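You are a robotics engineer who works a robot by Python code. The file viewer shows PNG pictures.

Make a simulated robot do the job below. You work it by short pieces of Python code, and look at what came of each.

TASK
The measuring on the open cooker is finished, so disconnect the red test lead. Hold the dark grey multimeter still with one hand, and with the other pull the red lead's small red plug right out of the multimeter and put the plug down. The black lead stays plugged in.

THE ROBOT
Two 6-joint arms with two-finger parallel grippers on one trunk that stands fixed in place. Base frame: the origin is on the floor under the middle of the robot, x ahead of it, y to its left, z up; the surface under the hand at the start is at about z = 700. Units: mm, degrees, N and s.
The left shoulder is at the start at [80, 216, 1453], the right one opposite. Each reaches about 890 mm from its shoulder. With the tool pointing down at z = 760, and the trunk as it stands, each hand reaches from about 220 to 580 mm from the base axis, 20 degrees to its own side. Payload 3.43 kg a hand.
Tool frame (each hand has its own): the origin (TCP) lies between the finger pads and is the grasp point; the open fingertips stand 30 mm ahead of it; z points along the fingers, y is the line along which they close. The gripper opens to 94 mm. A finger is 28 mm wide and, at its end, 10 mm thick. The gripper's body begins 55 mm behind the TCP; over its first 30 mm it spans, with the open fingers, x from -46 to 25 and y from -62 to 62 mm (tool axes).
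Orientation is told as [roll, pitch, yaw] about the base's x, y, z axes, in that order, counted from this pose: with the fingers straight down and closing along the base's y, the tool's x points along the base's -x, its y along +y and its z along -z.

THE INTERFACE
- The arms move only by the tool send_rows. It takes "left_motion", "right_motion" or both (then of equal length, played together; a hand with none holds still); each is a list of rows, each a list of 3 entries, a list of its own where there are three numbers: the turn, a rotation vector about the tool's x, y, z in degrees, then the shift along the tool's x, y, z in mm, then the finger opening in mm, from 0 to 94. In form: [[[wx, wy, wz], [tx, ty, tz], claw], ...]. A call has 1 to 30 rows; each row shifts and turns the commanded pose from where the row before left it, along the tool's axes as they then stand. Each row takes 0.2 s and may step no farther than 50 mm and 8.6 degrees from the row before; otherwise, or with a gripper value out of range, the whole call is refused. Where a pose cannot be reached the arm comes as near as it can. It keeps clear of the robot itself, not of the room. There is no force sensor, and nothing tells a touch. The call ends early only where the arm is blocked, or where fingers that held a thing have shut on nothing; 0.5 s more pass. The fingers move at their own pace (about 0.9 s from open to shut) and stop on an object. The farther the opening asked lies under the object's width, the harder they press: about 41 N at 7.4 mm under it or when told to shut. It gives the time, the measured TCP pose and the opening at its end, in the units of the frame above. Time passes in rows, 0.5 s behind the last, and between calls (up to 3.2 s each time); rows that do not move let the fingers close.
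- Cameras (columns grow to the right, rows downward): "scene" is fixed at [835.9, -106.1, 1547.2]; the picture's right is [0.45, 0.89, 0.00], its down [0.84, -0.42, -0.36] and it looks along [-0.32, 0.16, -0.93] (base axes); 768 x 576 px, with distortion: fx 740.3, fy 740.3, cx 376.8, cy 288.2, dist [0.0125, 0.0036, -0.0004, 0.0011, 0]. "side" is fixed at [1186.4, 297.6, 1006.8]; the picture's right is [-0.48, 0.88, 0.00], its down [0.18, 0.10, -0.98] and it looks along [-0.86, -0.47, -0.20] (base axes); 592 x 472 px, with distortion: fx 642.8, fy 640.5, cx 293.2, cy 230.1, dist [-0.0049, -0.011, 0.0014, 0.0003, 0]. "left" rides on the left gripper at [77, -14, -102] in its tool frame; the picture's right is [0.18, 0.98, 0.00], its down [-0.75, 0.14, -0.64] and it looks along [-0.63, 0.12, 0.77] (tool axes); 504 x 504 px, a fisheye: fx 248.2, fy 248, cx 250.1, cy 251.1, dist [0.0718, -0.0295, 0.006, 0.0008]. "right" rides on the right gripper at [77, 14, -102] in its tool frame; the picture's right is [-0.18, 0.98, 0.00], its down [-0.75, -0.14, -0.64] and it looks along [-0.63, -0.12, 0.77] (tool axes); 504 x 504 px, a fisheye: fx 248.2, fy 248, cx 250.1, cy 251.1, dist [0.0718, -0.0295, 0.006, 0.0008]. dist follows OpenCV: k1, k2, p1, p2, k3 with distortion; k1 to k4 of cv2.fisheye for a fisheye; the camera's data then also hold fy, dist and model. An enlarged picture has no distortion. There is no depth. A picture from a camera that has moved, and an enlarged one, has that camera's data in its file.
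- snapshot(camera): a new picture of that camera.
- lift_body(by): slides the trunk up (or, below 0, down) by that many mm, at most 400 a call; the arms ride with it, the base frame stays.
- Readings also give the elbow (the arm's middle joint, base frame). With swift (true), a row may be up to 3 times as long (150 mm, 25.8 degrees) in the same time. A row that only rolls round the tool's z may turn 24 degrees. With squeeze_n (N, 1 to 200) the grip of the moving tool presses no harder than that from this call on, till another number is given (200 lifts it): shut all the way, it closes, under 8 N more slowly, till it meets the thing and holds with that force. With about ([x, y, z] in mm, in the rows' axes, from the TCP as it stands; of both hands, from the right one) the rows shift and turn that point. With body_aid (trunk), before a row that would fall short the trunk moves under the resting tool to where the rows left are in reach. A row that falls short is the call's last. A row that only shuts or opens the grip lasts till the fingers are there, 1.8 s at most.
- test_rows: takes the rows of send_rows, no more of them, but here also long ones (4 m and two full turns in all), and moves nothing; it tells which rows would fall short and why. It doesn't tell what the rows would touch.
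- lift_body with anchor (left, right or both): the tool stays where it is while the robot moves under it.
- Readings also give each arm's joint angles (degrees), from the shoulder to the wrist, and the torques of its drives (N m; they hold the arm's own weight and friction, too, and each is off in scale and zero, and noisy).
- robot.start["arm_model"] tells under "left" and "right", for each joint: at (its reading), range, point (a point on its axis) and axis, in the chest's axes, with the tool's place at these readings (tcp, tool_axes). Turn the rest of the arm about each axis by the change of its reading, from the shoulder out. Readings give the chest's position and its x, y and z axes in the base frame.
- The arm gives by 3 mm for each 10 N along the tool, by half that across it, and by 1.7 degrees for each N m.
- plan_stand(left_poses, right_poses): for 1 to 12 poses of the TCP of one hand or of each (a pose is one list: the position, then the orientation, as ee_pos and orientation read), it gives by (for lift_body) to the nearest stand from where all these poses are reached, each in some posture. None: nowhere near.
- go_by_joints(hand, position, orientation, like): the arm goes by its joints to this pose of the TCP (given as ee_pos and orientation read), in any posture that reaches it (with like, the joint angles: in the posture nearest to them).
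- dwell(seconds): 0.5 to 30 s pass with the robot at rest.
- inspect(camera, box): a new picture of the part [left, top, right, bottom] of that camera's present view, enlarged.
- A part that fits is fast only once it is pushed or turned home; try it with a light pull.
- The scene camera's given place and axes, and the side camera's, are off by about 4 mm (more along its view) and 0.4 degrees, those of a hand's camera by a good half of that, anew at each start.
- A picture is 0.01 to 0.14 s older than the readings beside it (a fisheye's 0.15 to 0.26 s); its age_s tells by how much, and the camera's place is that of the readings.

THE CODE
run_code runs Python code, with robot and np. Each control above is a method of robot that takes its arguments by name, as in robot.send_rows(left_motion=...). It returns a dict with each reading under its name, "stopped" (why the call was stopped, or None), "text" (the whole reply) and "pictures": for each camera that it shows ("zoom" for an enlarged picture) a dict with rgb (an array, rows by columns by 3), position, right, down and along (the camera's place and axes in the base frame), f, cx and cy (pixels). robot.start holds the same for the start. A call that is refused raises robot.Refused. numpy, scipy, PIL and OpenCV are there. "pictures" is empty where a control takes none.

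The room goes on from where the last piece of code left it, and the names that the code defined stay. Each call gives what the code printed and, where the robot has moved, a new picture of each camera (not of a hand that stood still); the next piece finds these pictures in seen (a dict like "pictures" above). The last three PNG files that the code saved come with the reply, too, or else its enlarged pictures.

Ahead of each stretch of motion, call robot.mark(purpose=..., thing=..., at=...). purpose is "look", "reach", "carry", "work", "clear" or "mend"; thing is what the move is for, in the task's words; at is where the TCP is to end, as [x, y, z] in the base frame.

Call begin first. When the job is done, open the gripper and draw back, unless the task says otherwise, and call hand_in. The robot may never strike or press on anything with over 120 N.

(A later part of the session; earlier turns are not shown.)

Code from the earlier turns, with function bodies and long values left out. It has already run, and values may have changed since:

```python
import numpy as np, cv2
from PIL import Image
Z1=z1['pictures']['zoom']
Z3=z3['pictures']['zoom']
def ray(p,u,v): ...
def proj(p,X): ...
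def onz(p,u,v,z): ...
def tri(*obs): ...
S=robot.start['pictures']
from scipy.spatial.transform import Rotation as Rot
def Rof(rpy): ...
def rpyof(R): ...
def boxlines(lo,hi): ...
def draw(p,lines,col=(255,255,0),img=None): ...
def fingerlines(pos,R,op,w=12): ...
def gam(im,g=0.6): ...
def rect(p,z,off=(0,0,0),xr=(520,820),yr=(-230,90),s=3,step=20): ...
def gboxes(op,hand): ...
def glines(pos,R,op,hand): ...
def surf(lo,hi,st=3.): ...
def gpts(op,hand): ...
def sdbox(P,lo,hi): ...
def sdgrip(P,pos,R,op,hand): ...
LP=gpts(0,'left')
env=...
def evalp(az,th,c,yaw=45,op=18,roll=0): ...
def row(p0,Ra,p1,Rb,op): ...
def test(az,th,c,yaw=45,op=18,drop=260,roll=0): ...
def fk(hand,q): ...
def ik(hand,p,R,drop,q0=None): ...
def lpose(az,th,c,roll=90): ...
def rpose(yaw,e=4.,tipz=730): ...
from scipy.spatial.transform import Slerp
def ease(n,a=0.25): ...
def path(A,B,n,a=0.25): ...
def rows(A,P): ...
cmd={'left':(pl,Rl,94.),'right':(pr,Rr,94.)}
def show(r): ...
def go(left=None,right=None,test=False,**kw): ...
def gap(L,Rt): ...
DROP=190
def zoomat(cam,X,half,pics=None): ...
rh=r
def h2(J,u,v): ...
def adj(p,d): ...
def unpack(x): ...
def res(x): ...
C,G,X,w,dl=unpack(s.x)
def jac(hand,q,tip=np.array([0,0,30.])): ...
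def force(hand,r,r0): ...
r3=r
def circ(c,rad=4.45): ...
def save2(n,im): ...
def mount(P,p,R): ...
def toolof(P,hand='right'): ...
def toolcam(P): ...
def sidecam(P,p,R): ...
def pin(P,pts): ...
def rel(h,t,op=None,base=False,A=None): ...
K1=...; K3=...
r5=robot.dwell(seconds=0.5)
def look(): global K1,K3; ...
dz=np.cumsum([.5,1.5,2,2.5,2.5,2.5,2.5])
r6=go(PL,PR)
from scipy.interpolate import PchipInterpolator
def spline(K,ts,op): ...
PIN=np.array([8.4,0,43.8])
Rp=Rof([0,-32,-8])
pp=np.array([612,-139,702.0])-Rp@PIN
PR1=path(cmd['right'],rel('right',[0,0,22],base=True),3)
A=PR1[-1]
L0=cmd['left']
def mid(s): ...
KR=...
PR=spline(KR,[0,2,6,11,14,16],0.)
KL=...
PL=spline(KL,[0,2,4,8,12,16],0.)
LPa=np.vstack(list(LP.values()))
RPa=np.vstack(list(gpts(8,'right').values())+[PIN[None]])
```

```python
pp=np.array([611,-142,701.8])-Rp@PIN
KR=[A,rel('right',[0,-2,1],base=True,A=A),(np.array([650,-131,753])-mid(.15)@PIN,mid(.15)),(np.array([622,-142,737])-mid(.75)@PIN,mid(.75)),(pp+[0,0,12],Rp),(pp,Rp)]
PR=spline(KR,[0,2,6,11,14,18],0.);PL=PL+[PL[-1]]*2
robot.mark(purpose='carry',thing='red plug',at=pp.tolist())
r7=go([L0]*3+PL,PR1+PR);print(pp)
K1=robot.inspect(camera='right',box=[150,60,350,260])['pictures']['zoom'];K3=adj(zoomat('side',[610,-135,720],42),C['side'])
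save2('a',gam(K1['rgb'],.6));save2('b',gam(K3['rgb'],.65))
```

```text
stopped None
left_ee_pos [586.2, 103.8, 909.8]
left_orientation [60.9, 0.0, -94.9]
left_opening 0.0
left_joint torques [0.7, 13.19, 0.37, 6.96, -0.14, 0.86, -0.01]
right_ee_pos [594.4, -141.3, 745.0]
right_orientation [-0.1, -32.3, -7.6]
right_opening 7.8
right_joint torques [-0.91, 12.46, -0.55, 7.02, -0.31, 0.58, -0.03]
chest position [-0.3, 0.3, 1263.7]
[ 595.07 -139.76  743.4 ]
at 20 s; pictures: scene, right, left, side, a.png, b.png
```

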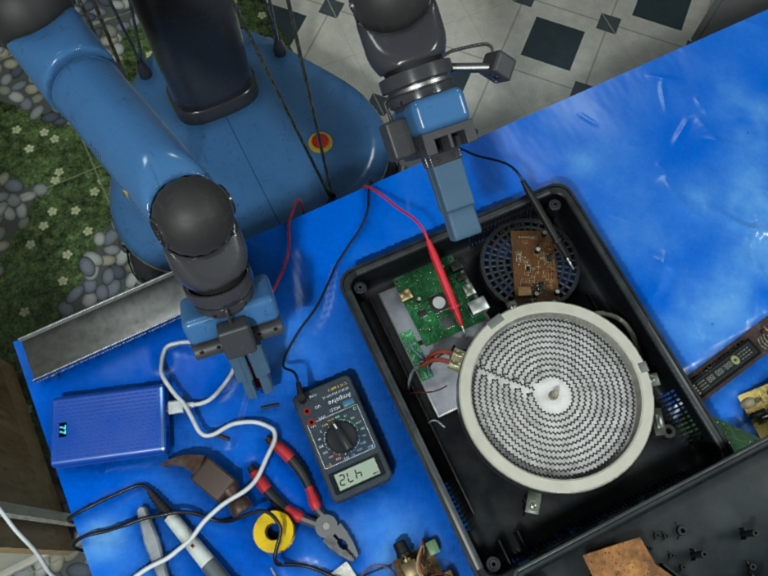

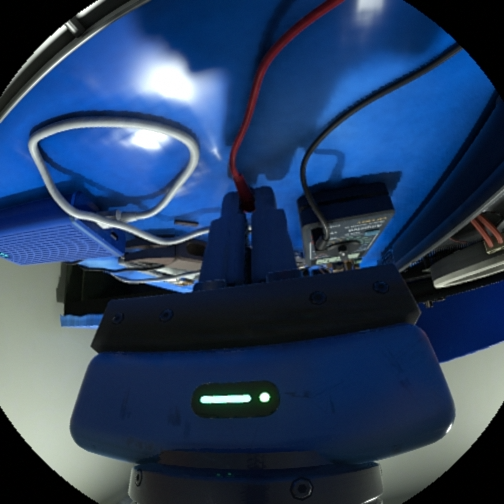

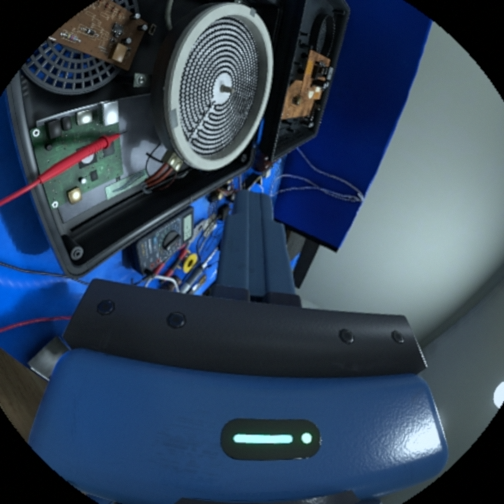

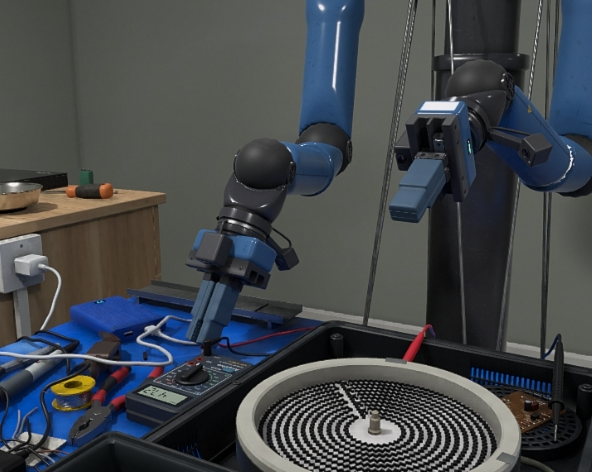

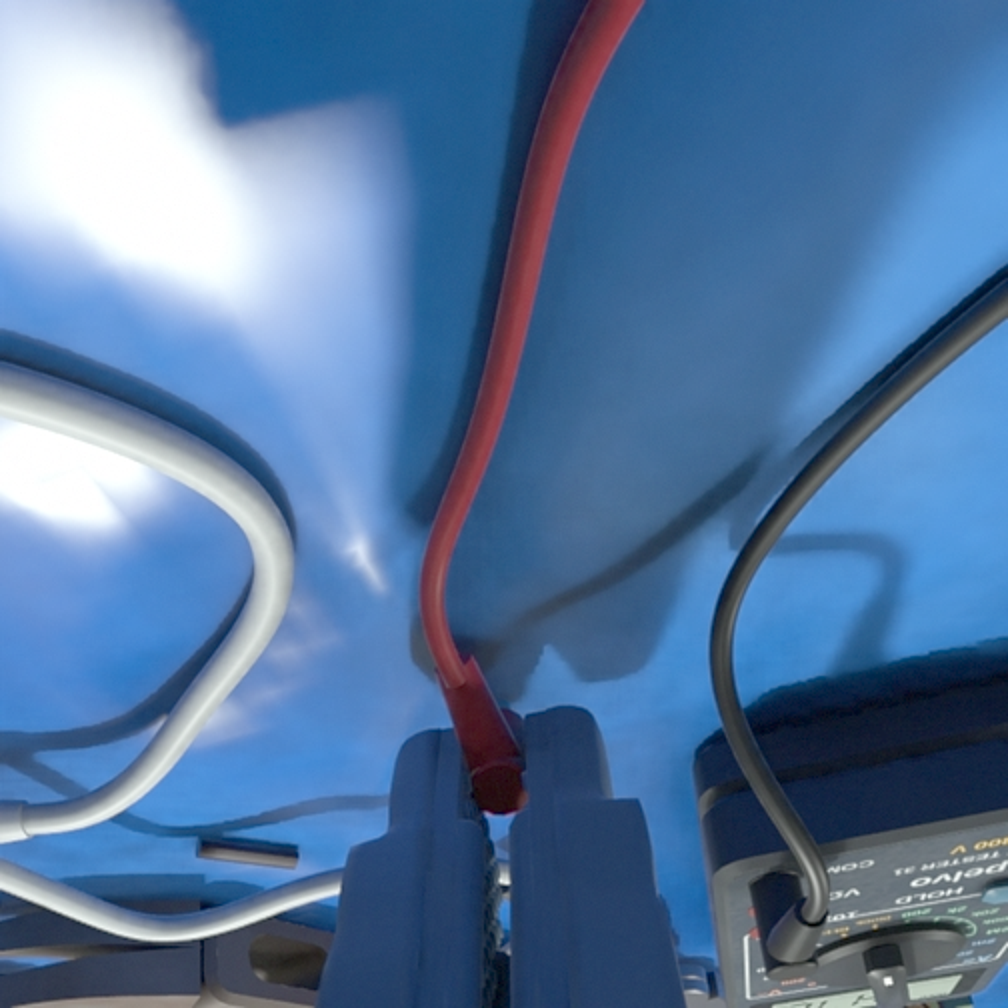

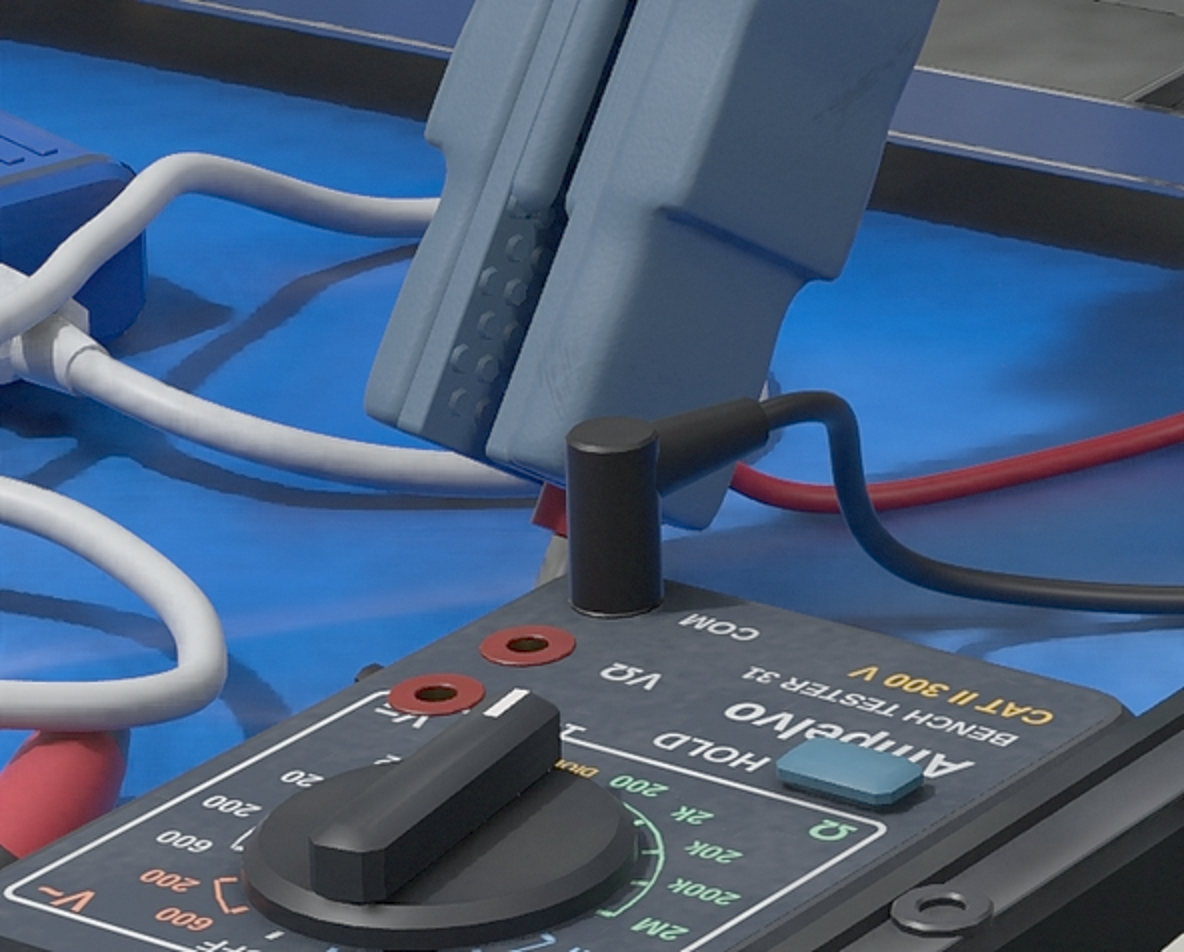

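```python
B=rel('right',[0,0,-2.2],base=True)
robot.mark(purpose='carry',thing='red plug',at=B[0].tolist())
go(right=[B])
robot.mark(purpose='clear',thing='red plug',at=B[0].tolist())
r8=go(right=[(B[0],B[1],30.)]*3)
K1=robot.inspect(camera='right',box=[150,60,350,260])['pictures']['zoom'];save2('a',gam(K1['rgb'],.6))
```

```text
stopped None
left_ee_pos [586.3, 103.8, 909.7]
left_orientation [60.9, 0.0, -94.9]
left_opening 0.0
left_joint torques [0.83, 13.02, 0.34, 6.76, -0.11, 0.88, -0.02]
right_ee_pos [594.8, -140.5, 742.8]
right_orientation [-0.1, -32.3, -7.6]
right_opening 7.8
right_joint torques [-0.51, 12.61, -0.72, 6.95, -0.25, 0.65, -0.06]
chest position [-0.1, 0.3, 1263.8]
stopped None
left_ee_pos [586.3, 103.8, 909.7]
left_orientation [60.9, 0.0, -94.9]
left_opening 0.0
left_joint torques [0.9, 13.14, 0.25, 6.91, -0.11, 0.88, 0.0]
right_ee_pos [595.0, -140.5, 742.6]
right_orientation [-0.1, -32.3, -7.6]
right_opening 29.8
right_joint torques [-0.45, 12.38, -0.39, 7.16, -0.29, 0.65, -0.1]
chest position [-0.1, 0.3, 1263.8]
at 22 s; pictures: scene, right, side, a.png
```

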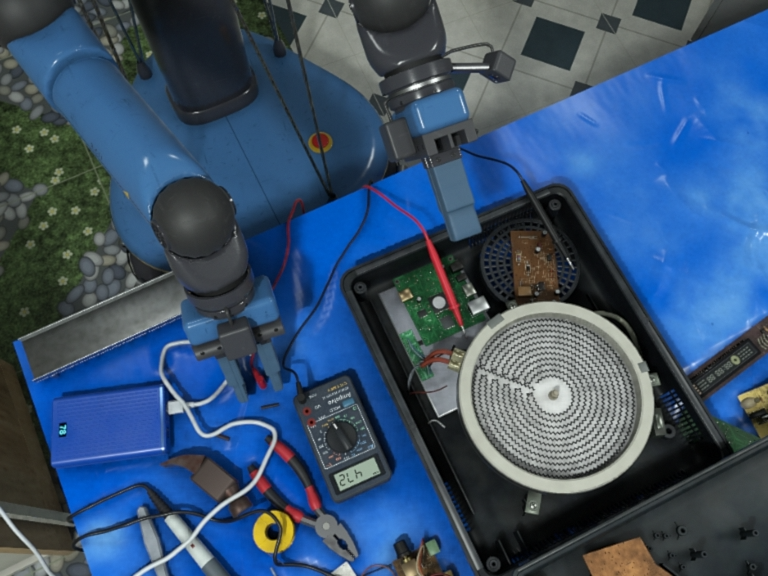

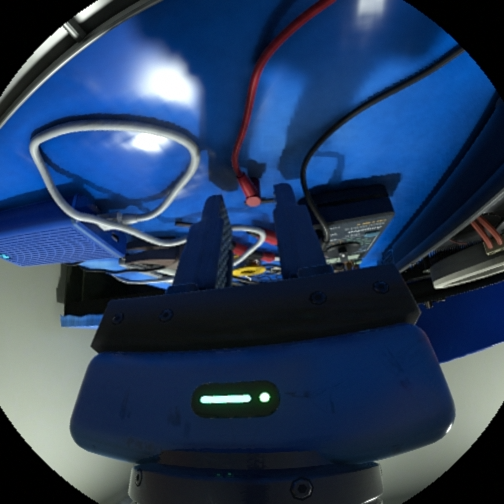

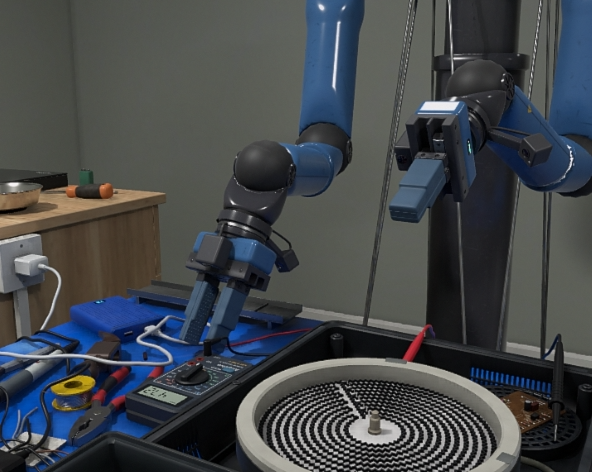

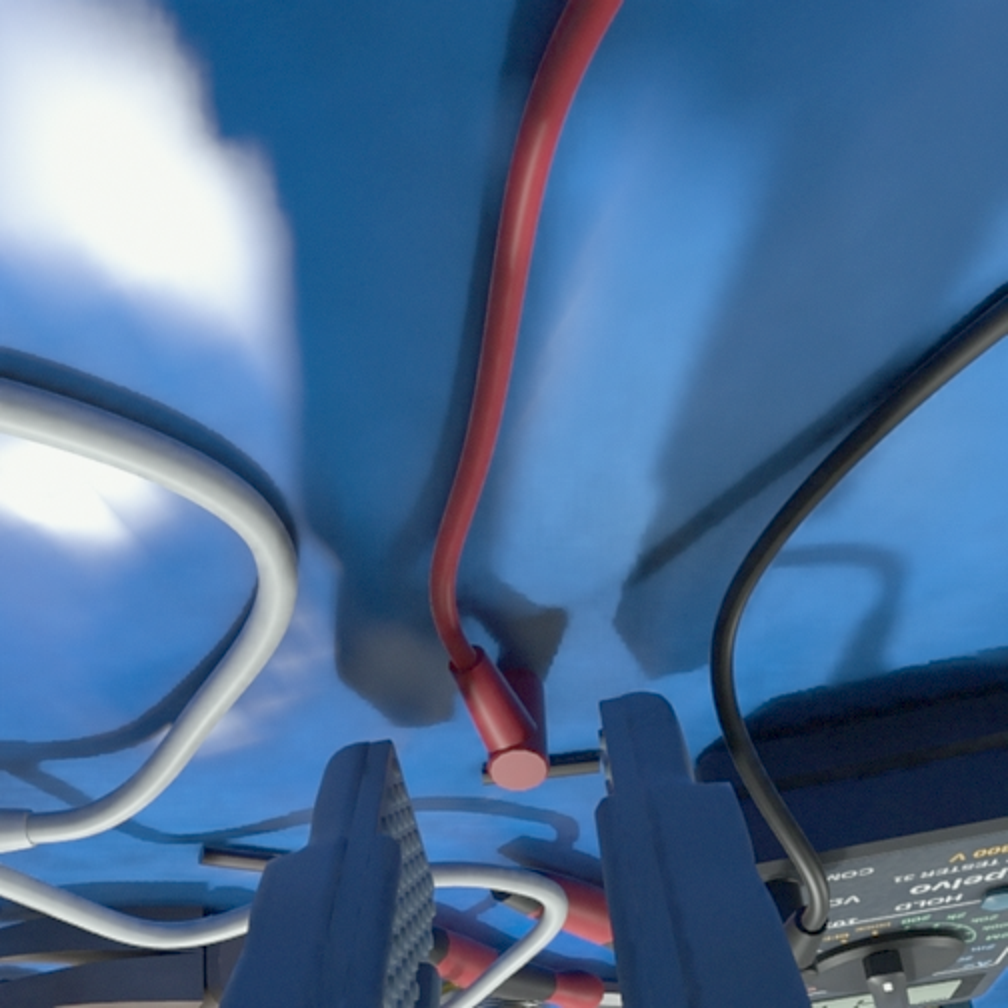

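```python
PR=spline([cmd['right'],rel('right',[-1,0,8],base=True),rel('right',[-6,-2,55],base=True),rel('right',[-22,-45,135],base=True),rel('right',[-25,-55,148],base=True)],[0,1,3,6,7],30.)
PR=[(p,R,30. if i<3 else 94.) for i,(p,R,_) in enumerate(PR)]
PL=[rel('left',[0,0,0],op=94.)]*len(PR)
robot.mark(purpose='clear',thing='red plug',at=PR[-1][0].tolist())
r9=go(PL,PR)
E0=robot.inspect(camera='scene',box=[220,340,400,510])['pictures']['zoom']
robot.dwell(seconds=2)
E1=robot.inspect(camera='scene',box=[220,340,400,510])['pictures']['zoom']
E2=robot.inspect(camera='side',box=[120,310,270,430])['pictures']['zoom']
now=robot.snapshot(camera='scene')['pictures']['scene']
Image.fromarray(np.hstack([E0['rgb'],E1['rgb']])).save('a.png');save2('b',gam(E2['rgb'],.75))
save2('c',((now['rgb'].astype(int)+S['scene']['rgb'])//2).astype(np.uint8))
```

```text
stopped None
left_ee_pos [586.9, 102.6, 910.4]
left_orientation [60.7, 0.1, -94.9]
left_opening 93.8
left_joint torques [0.47, 13.21, 0.03, 6.99, -0.17, 0.83, -0.03]
right_ee_pos [569.2, -194.0, 889.3]
right_orientation [-0.4, -32.3, -7.5]
right_opening 93.3
right_joint torques [-0.24, 12.32, -0.62, 6.88, -0.27, 0.61, -0.11]
chest position [-0.1, 0.3, 1263.7]
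at 25 s; pictures: scene, right, left, side, a.png, b.png, c.png
```

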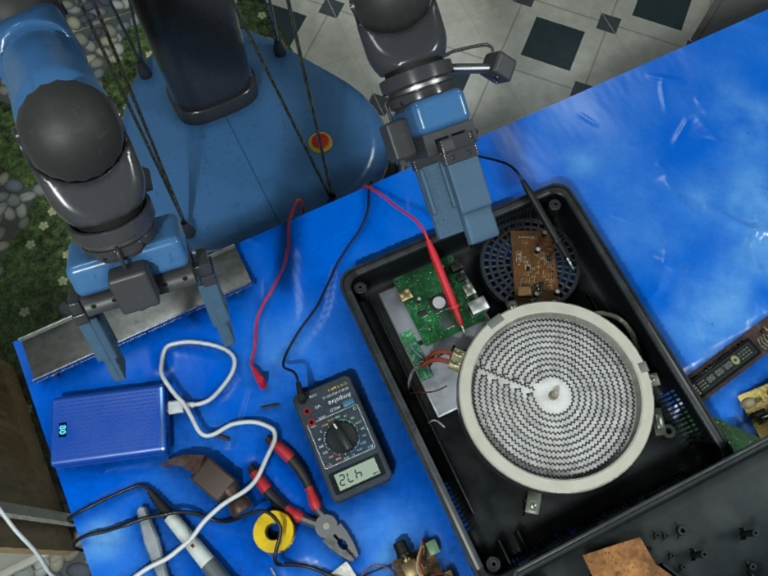

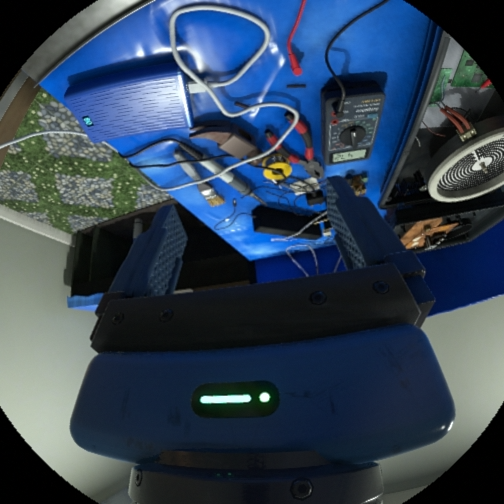

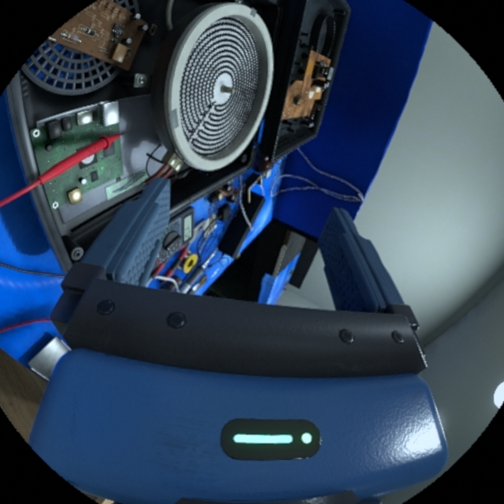

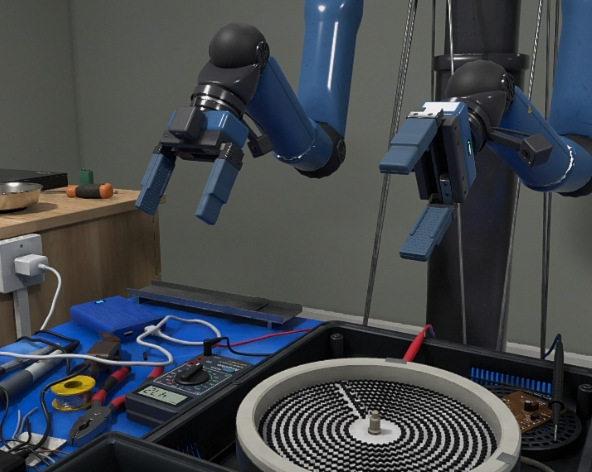

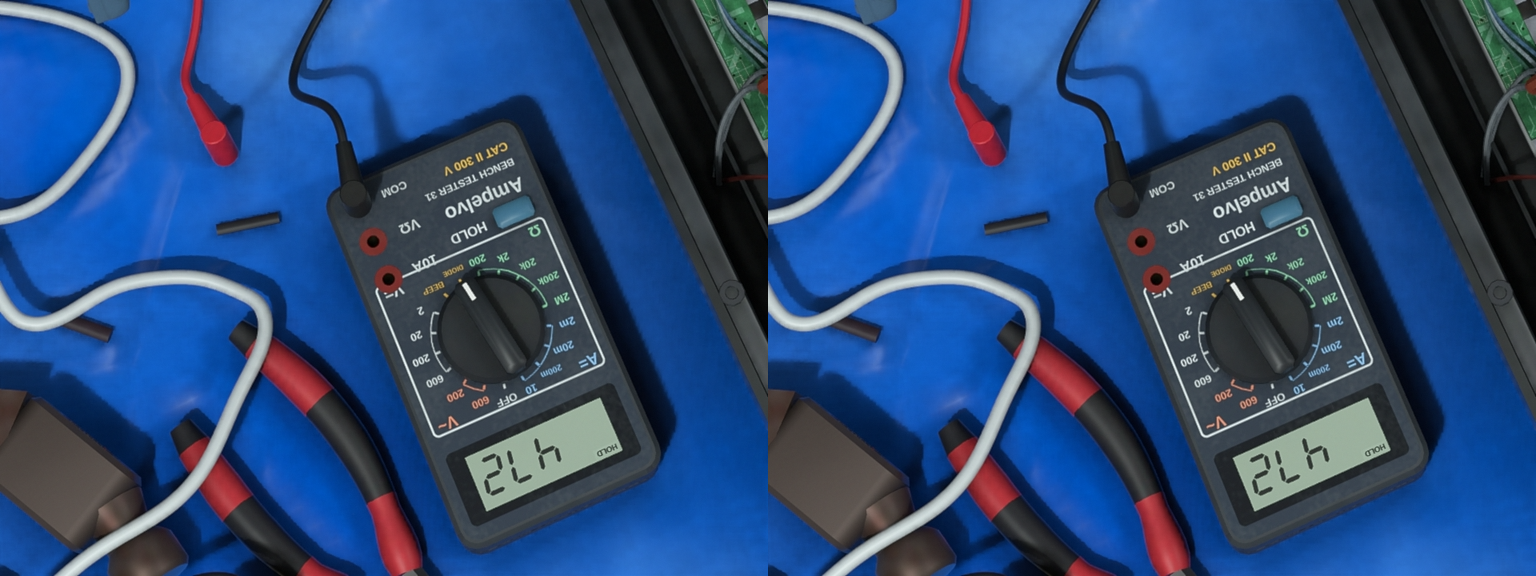

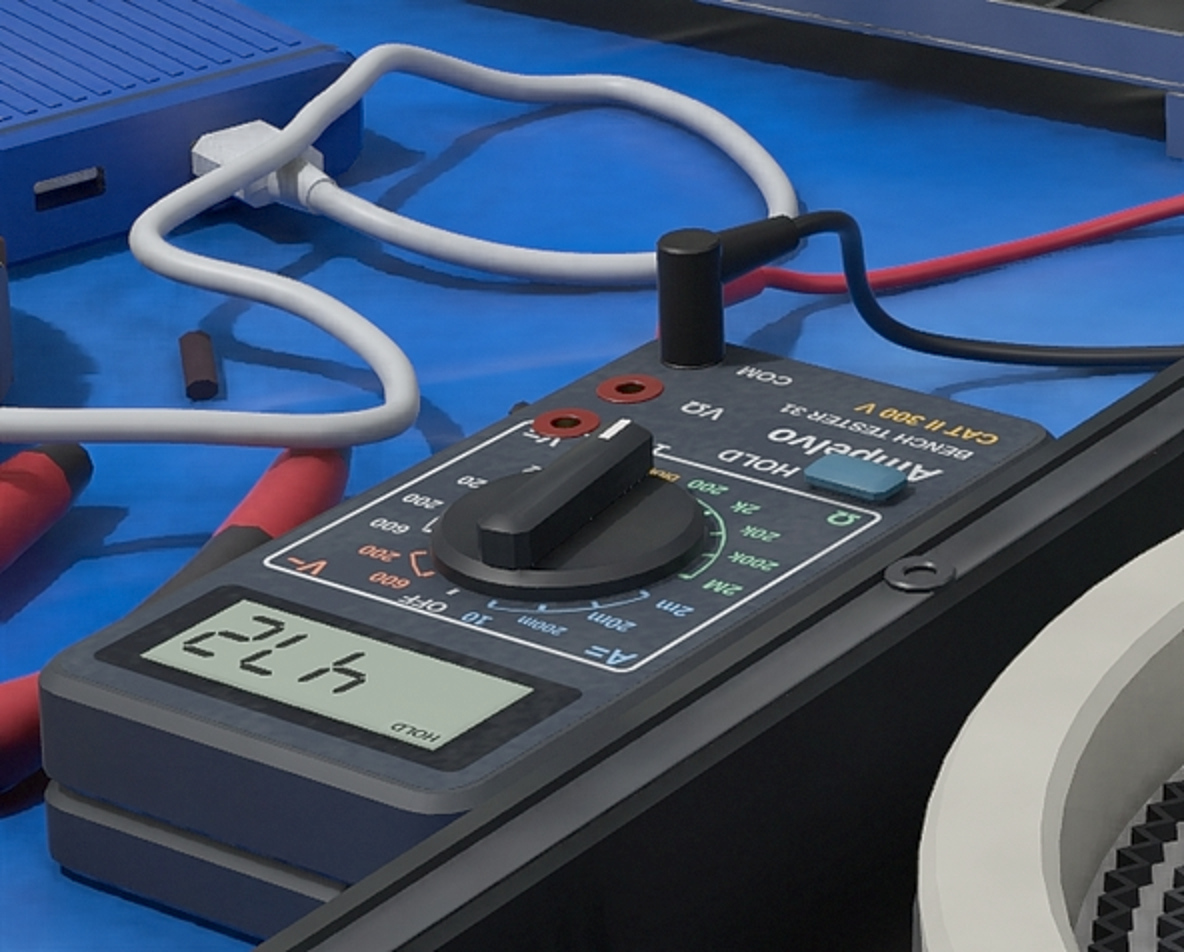

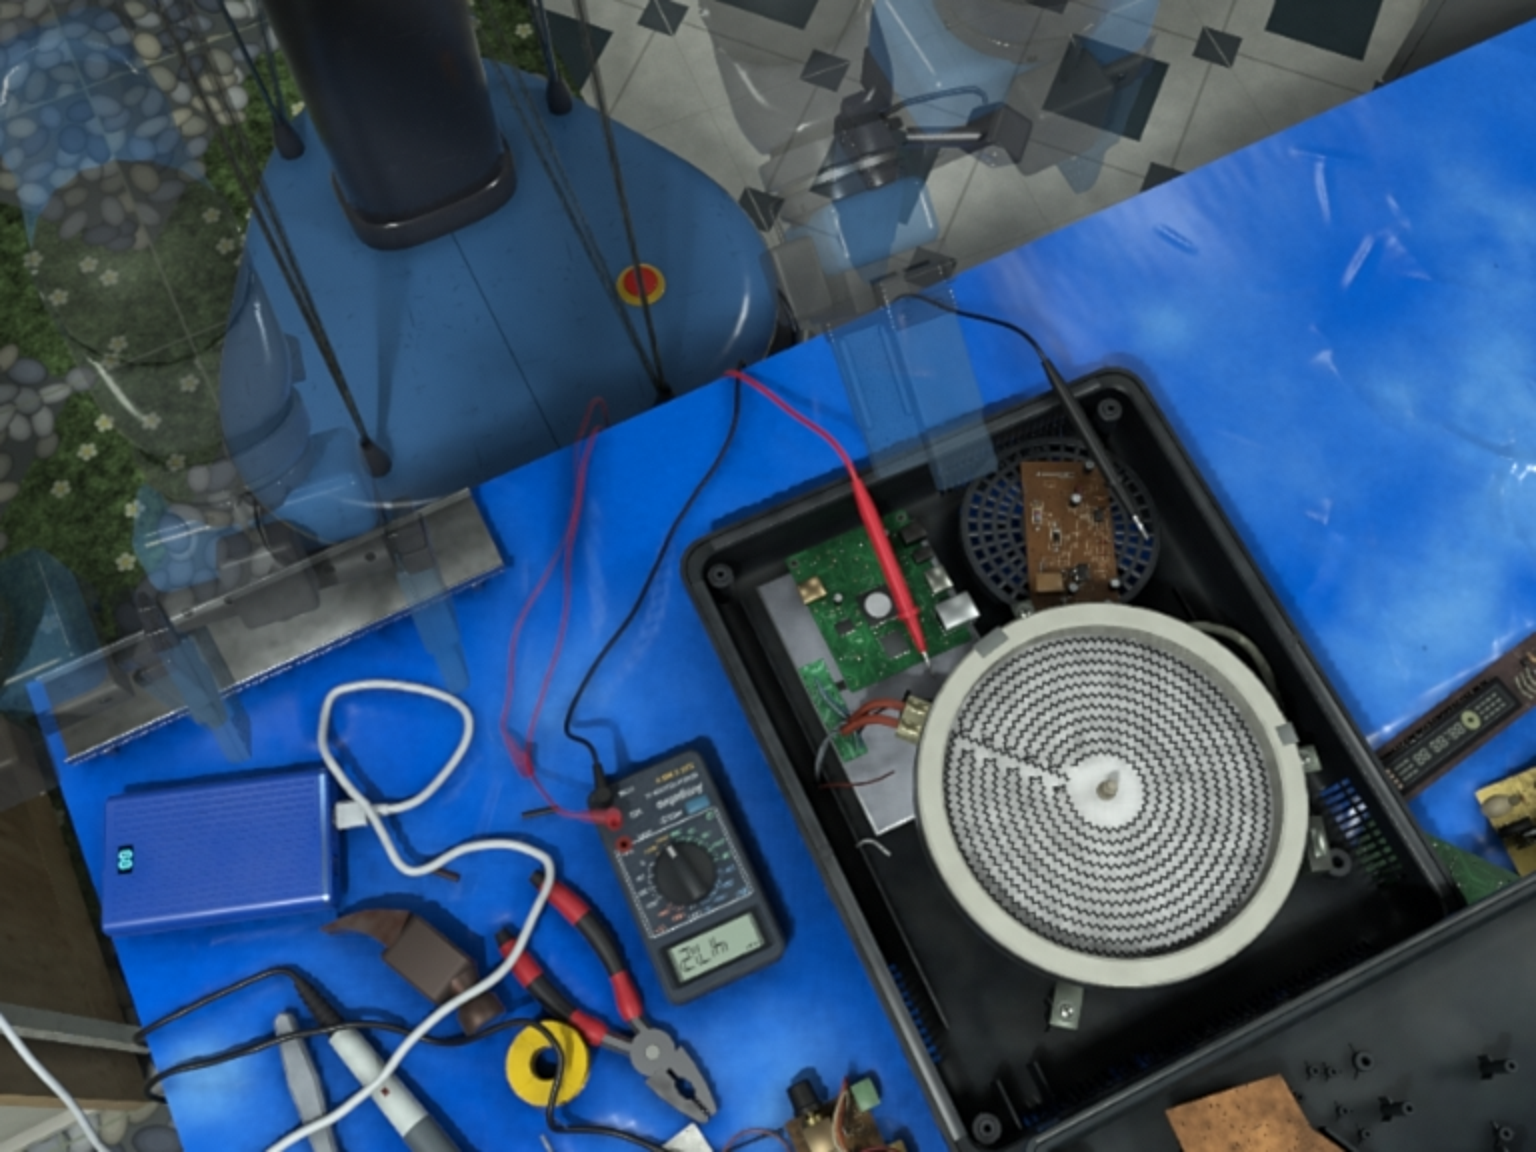

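```python
E3=zoomat('right',[608,-135,708],30);save2('a',gam(E3['rgb'],.75))
print('meter shift',onz(E1,388,279,726)-onz(Z3,437,409,726),onz(E1,490,511,726)-onz(Z1,429,504,726))
```

```text
meter shift [-0.04 -1.42  0.  ] [ 0.2  -1.56  0.  ]
at 25 s; pictures: a.png
```

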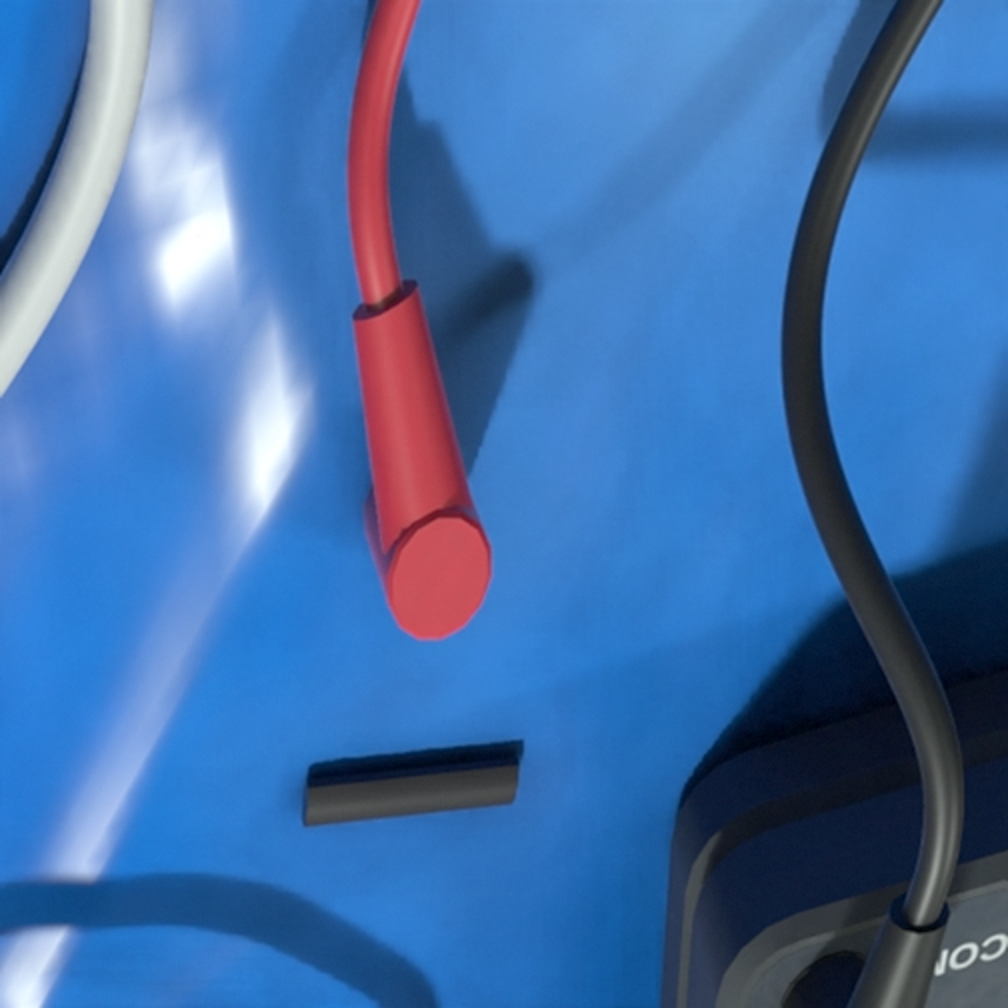

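```python
print('plug top',tri(h2(adj(E3,C['right']),439,577),(adj(E1,C['scene']),215,132)))
print('scrap on mat',tri(h2(adj(E3,C['right']),412,793),(adj(E1,C['scene']),249,223)))
```

```text
plug top (array([ 600.9, -138. ,  715.6]), [0.0, 0.0])
scrap on mat (array([ 630.7, -140.7,  700. ]), [0.2, 0.2])
at 25 s; pictures: none, as the robot has not moved
```

Request:
hand_in()

```text
Handed in.
```

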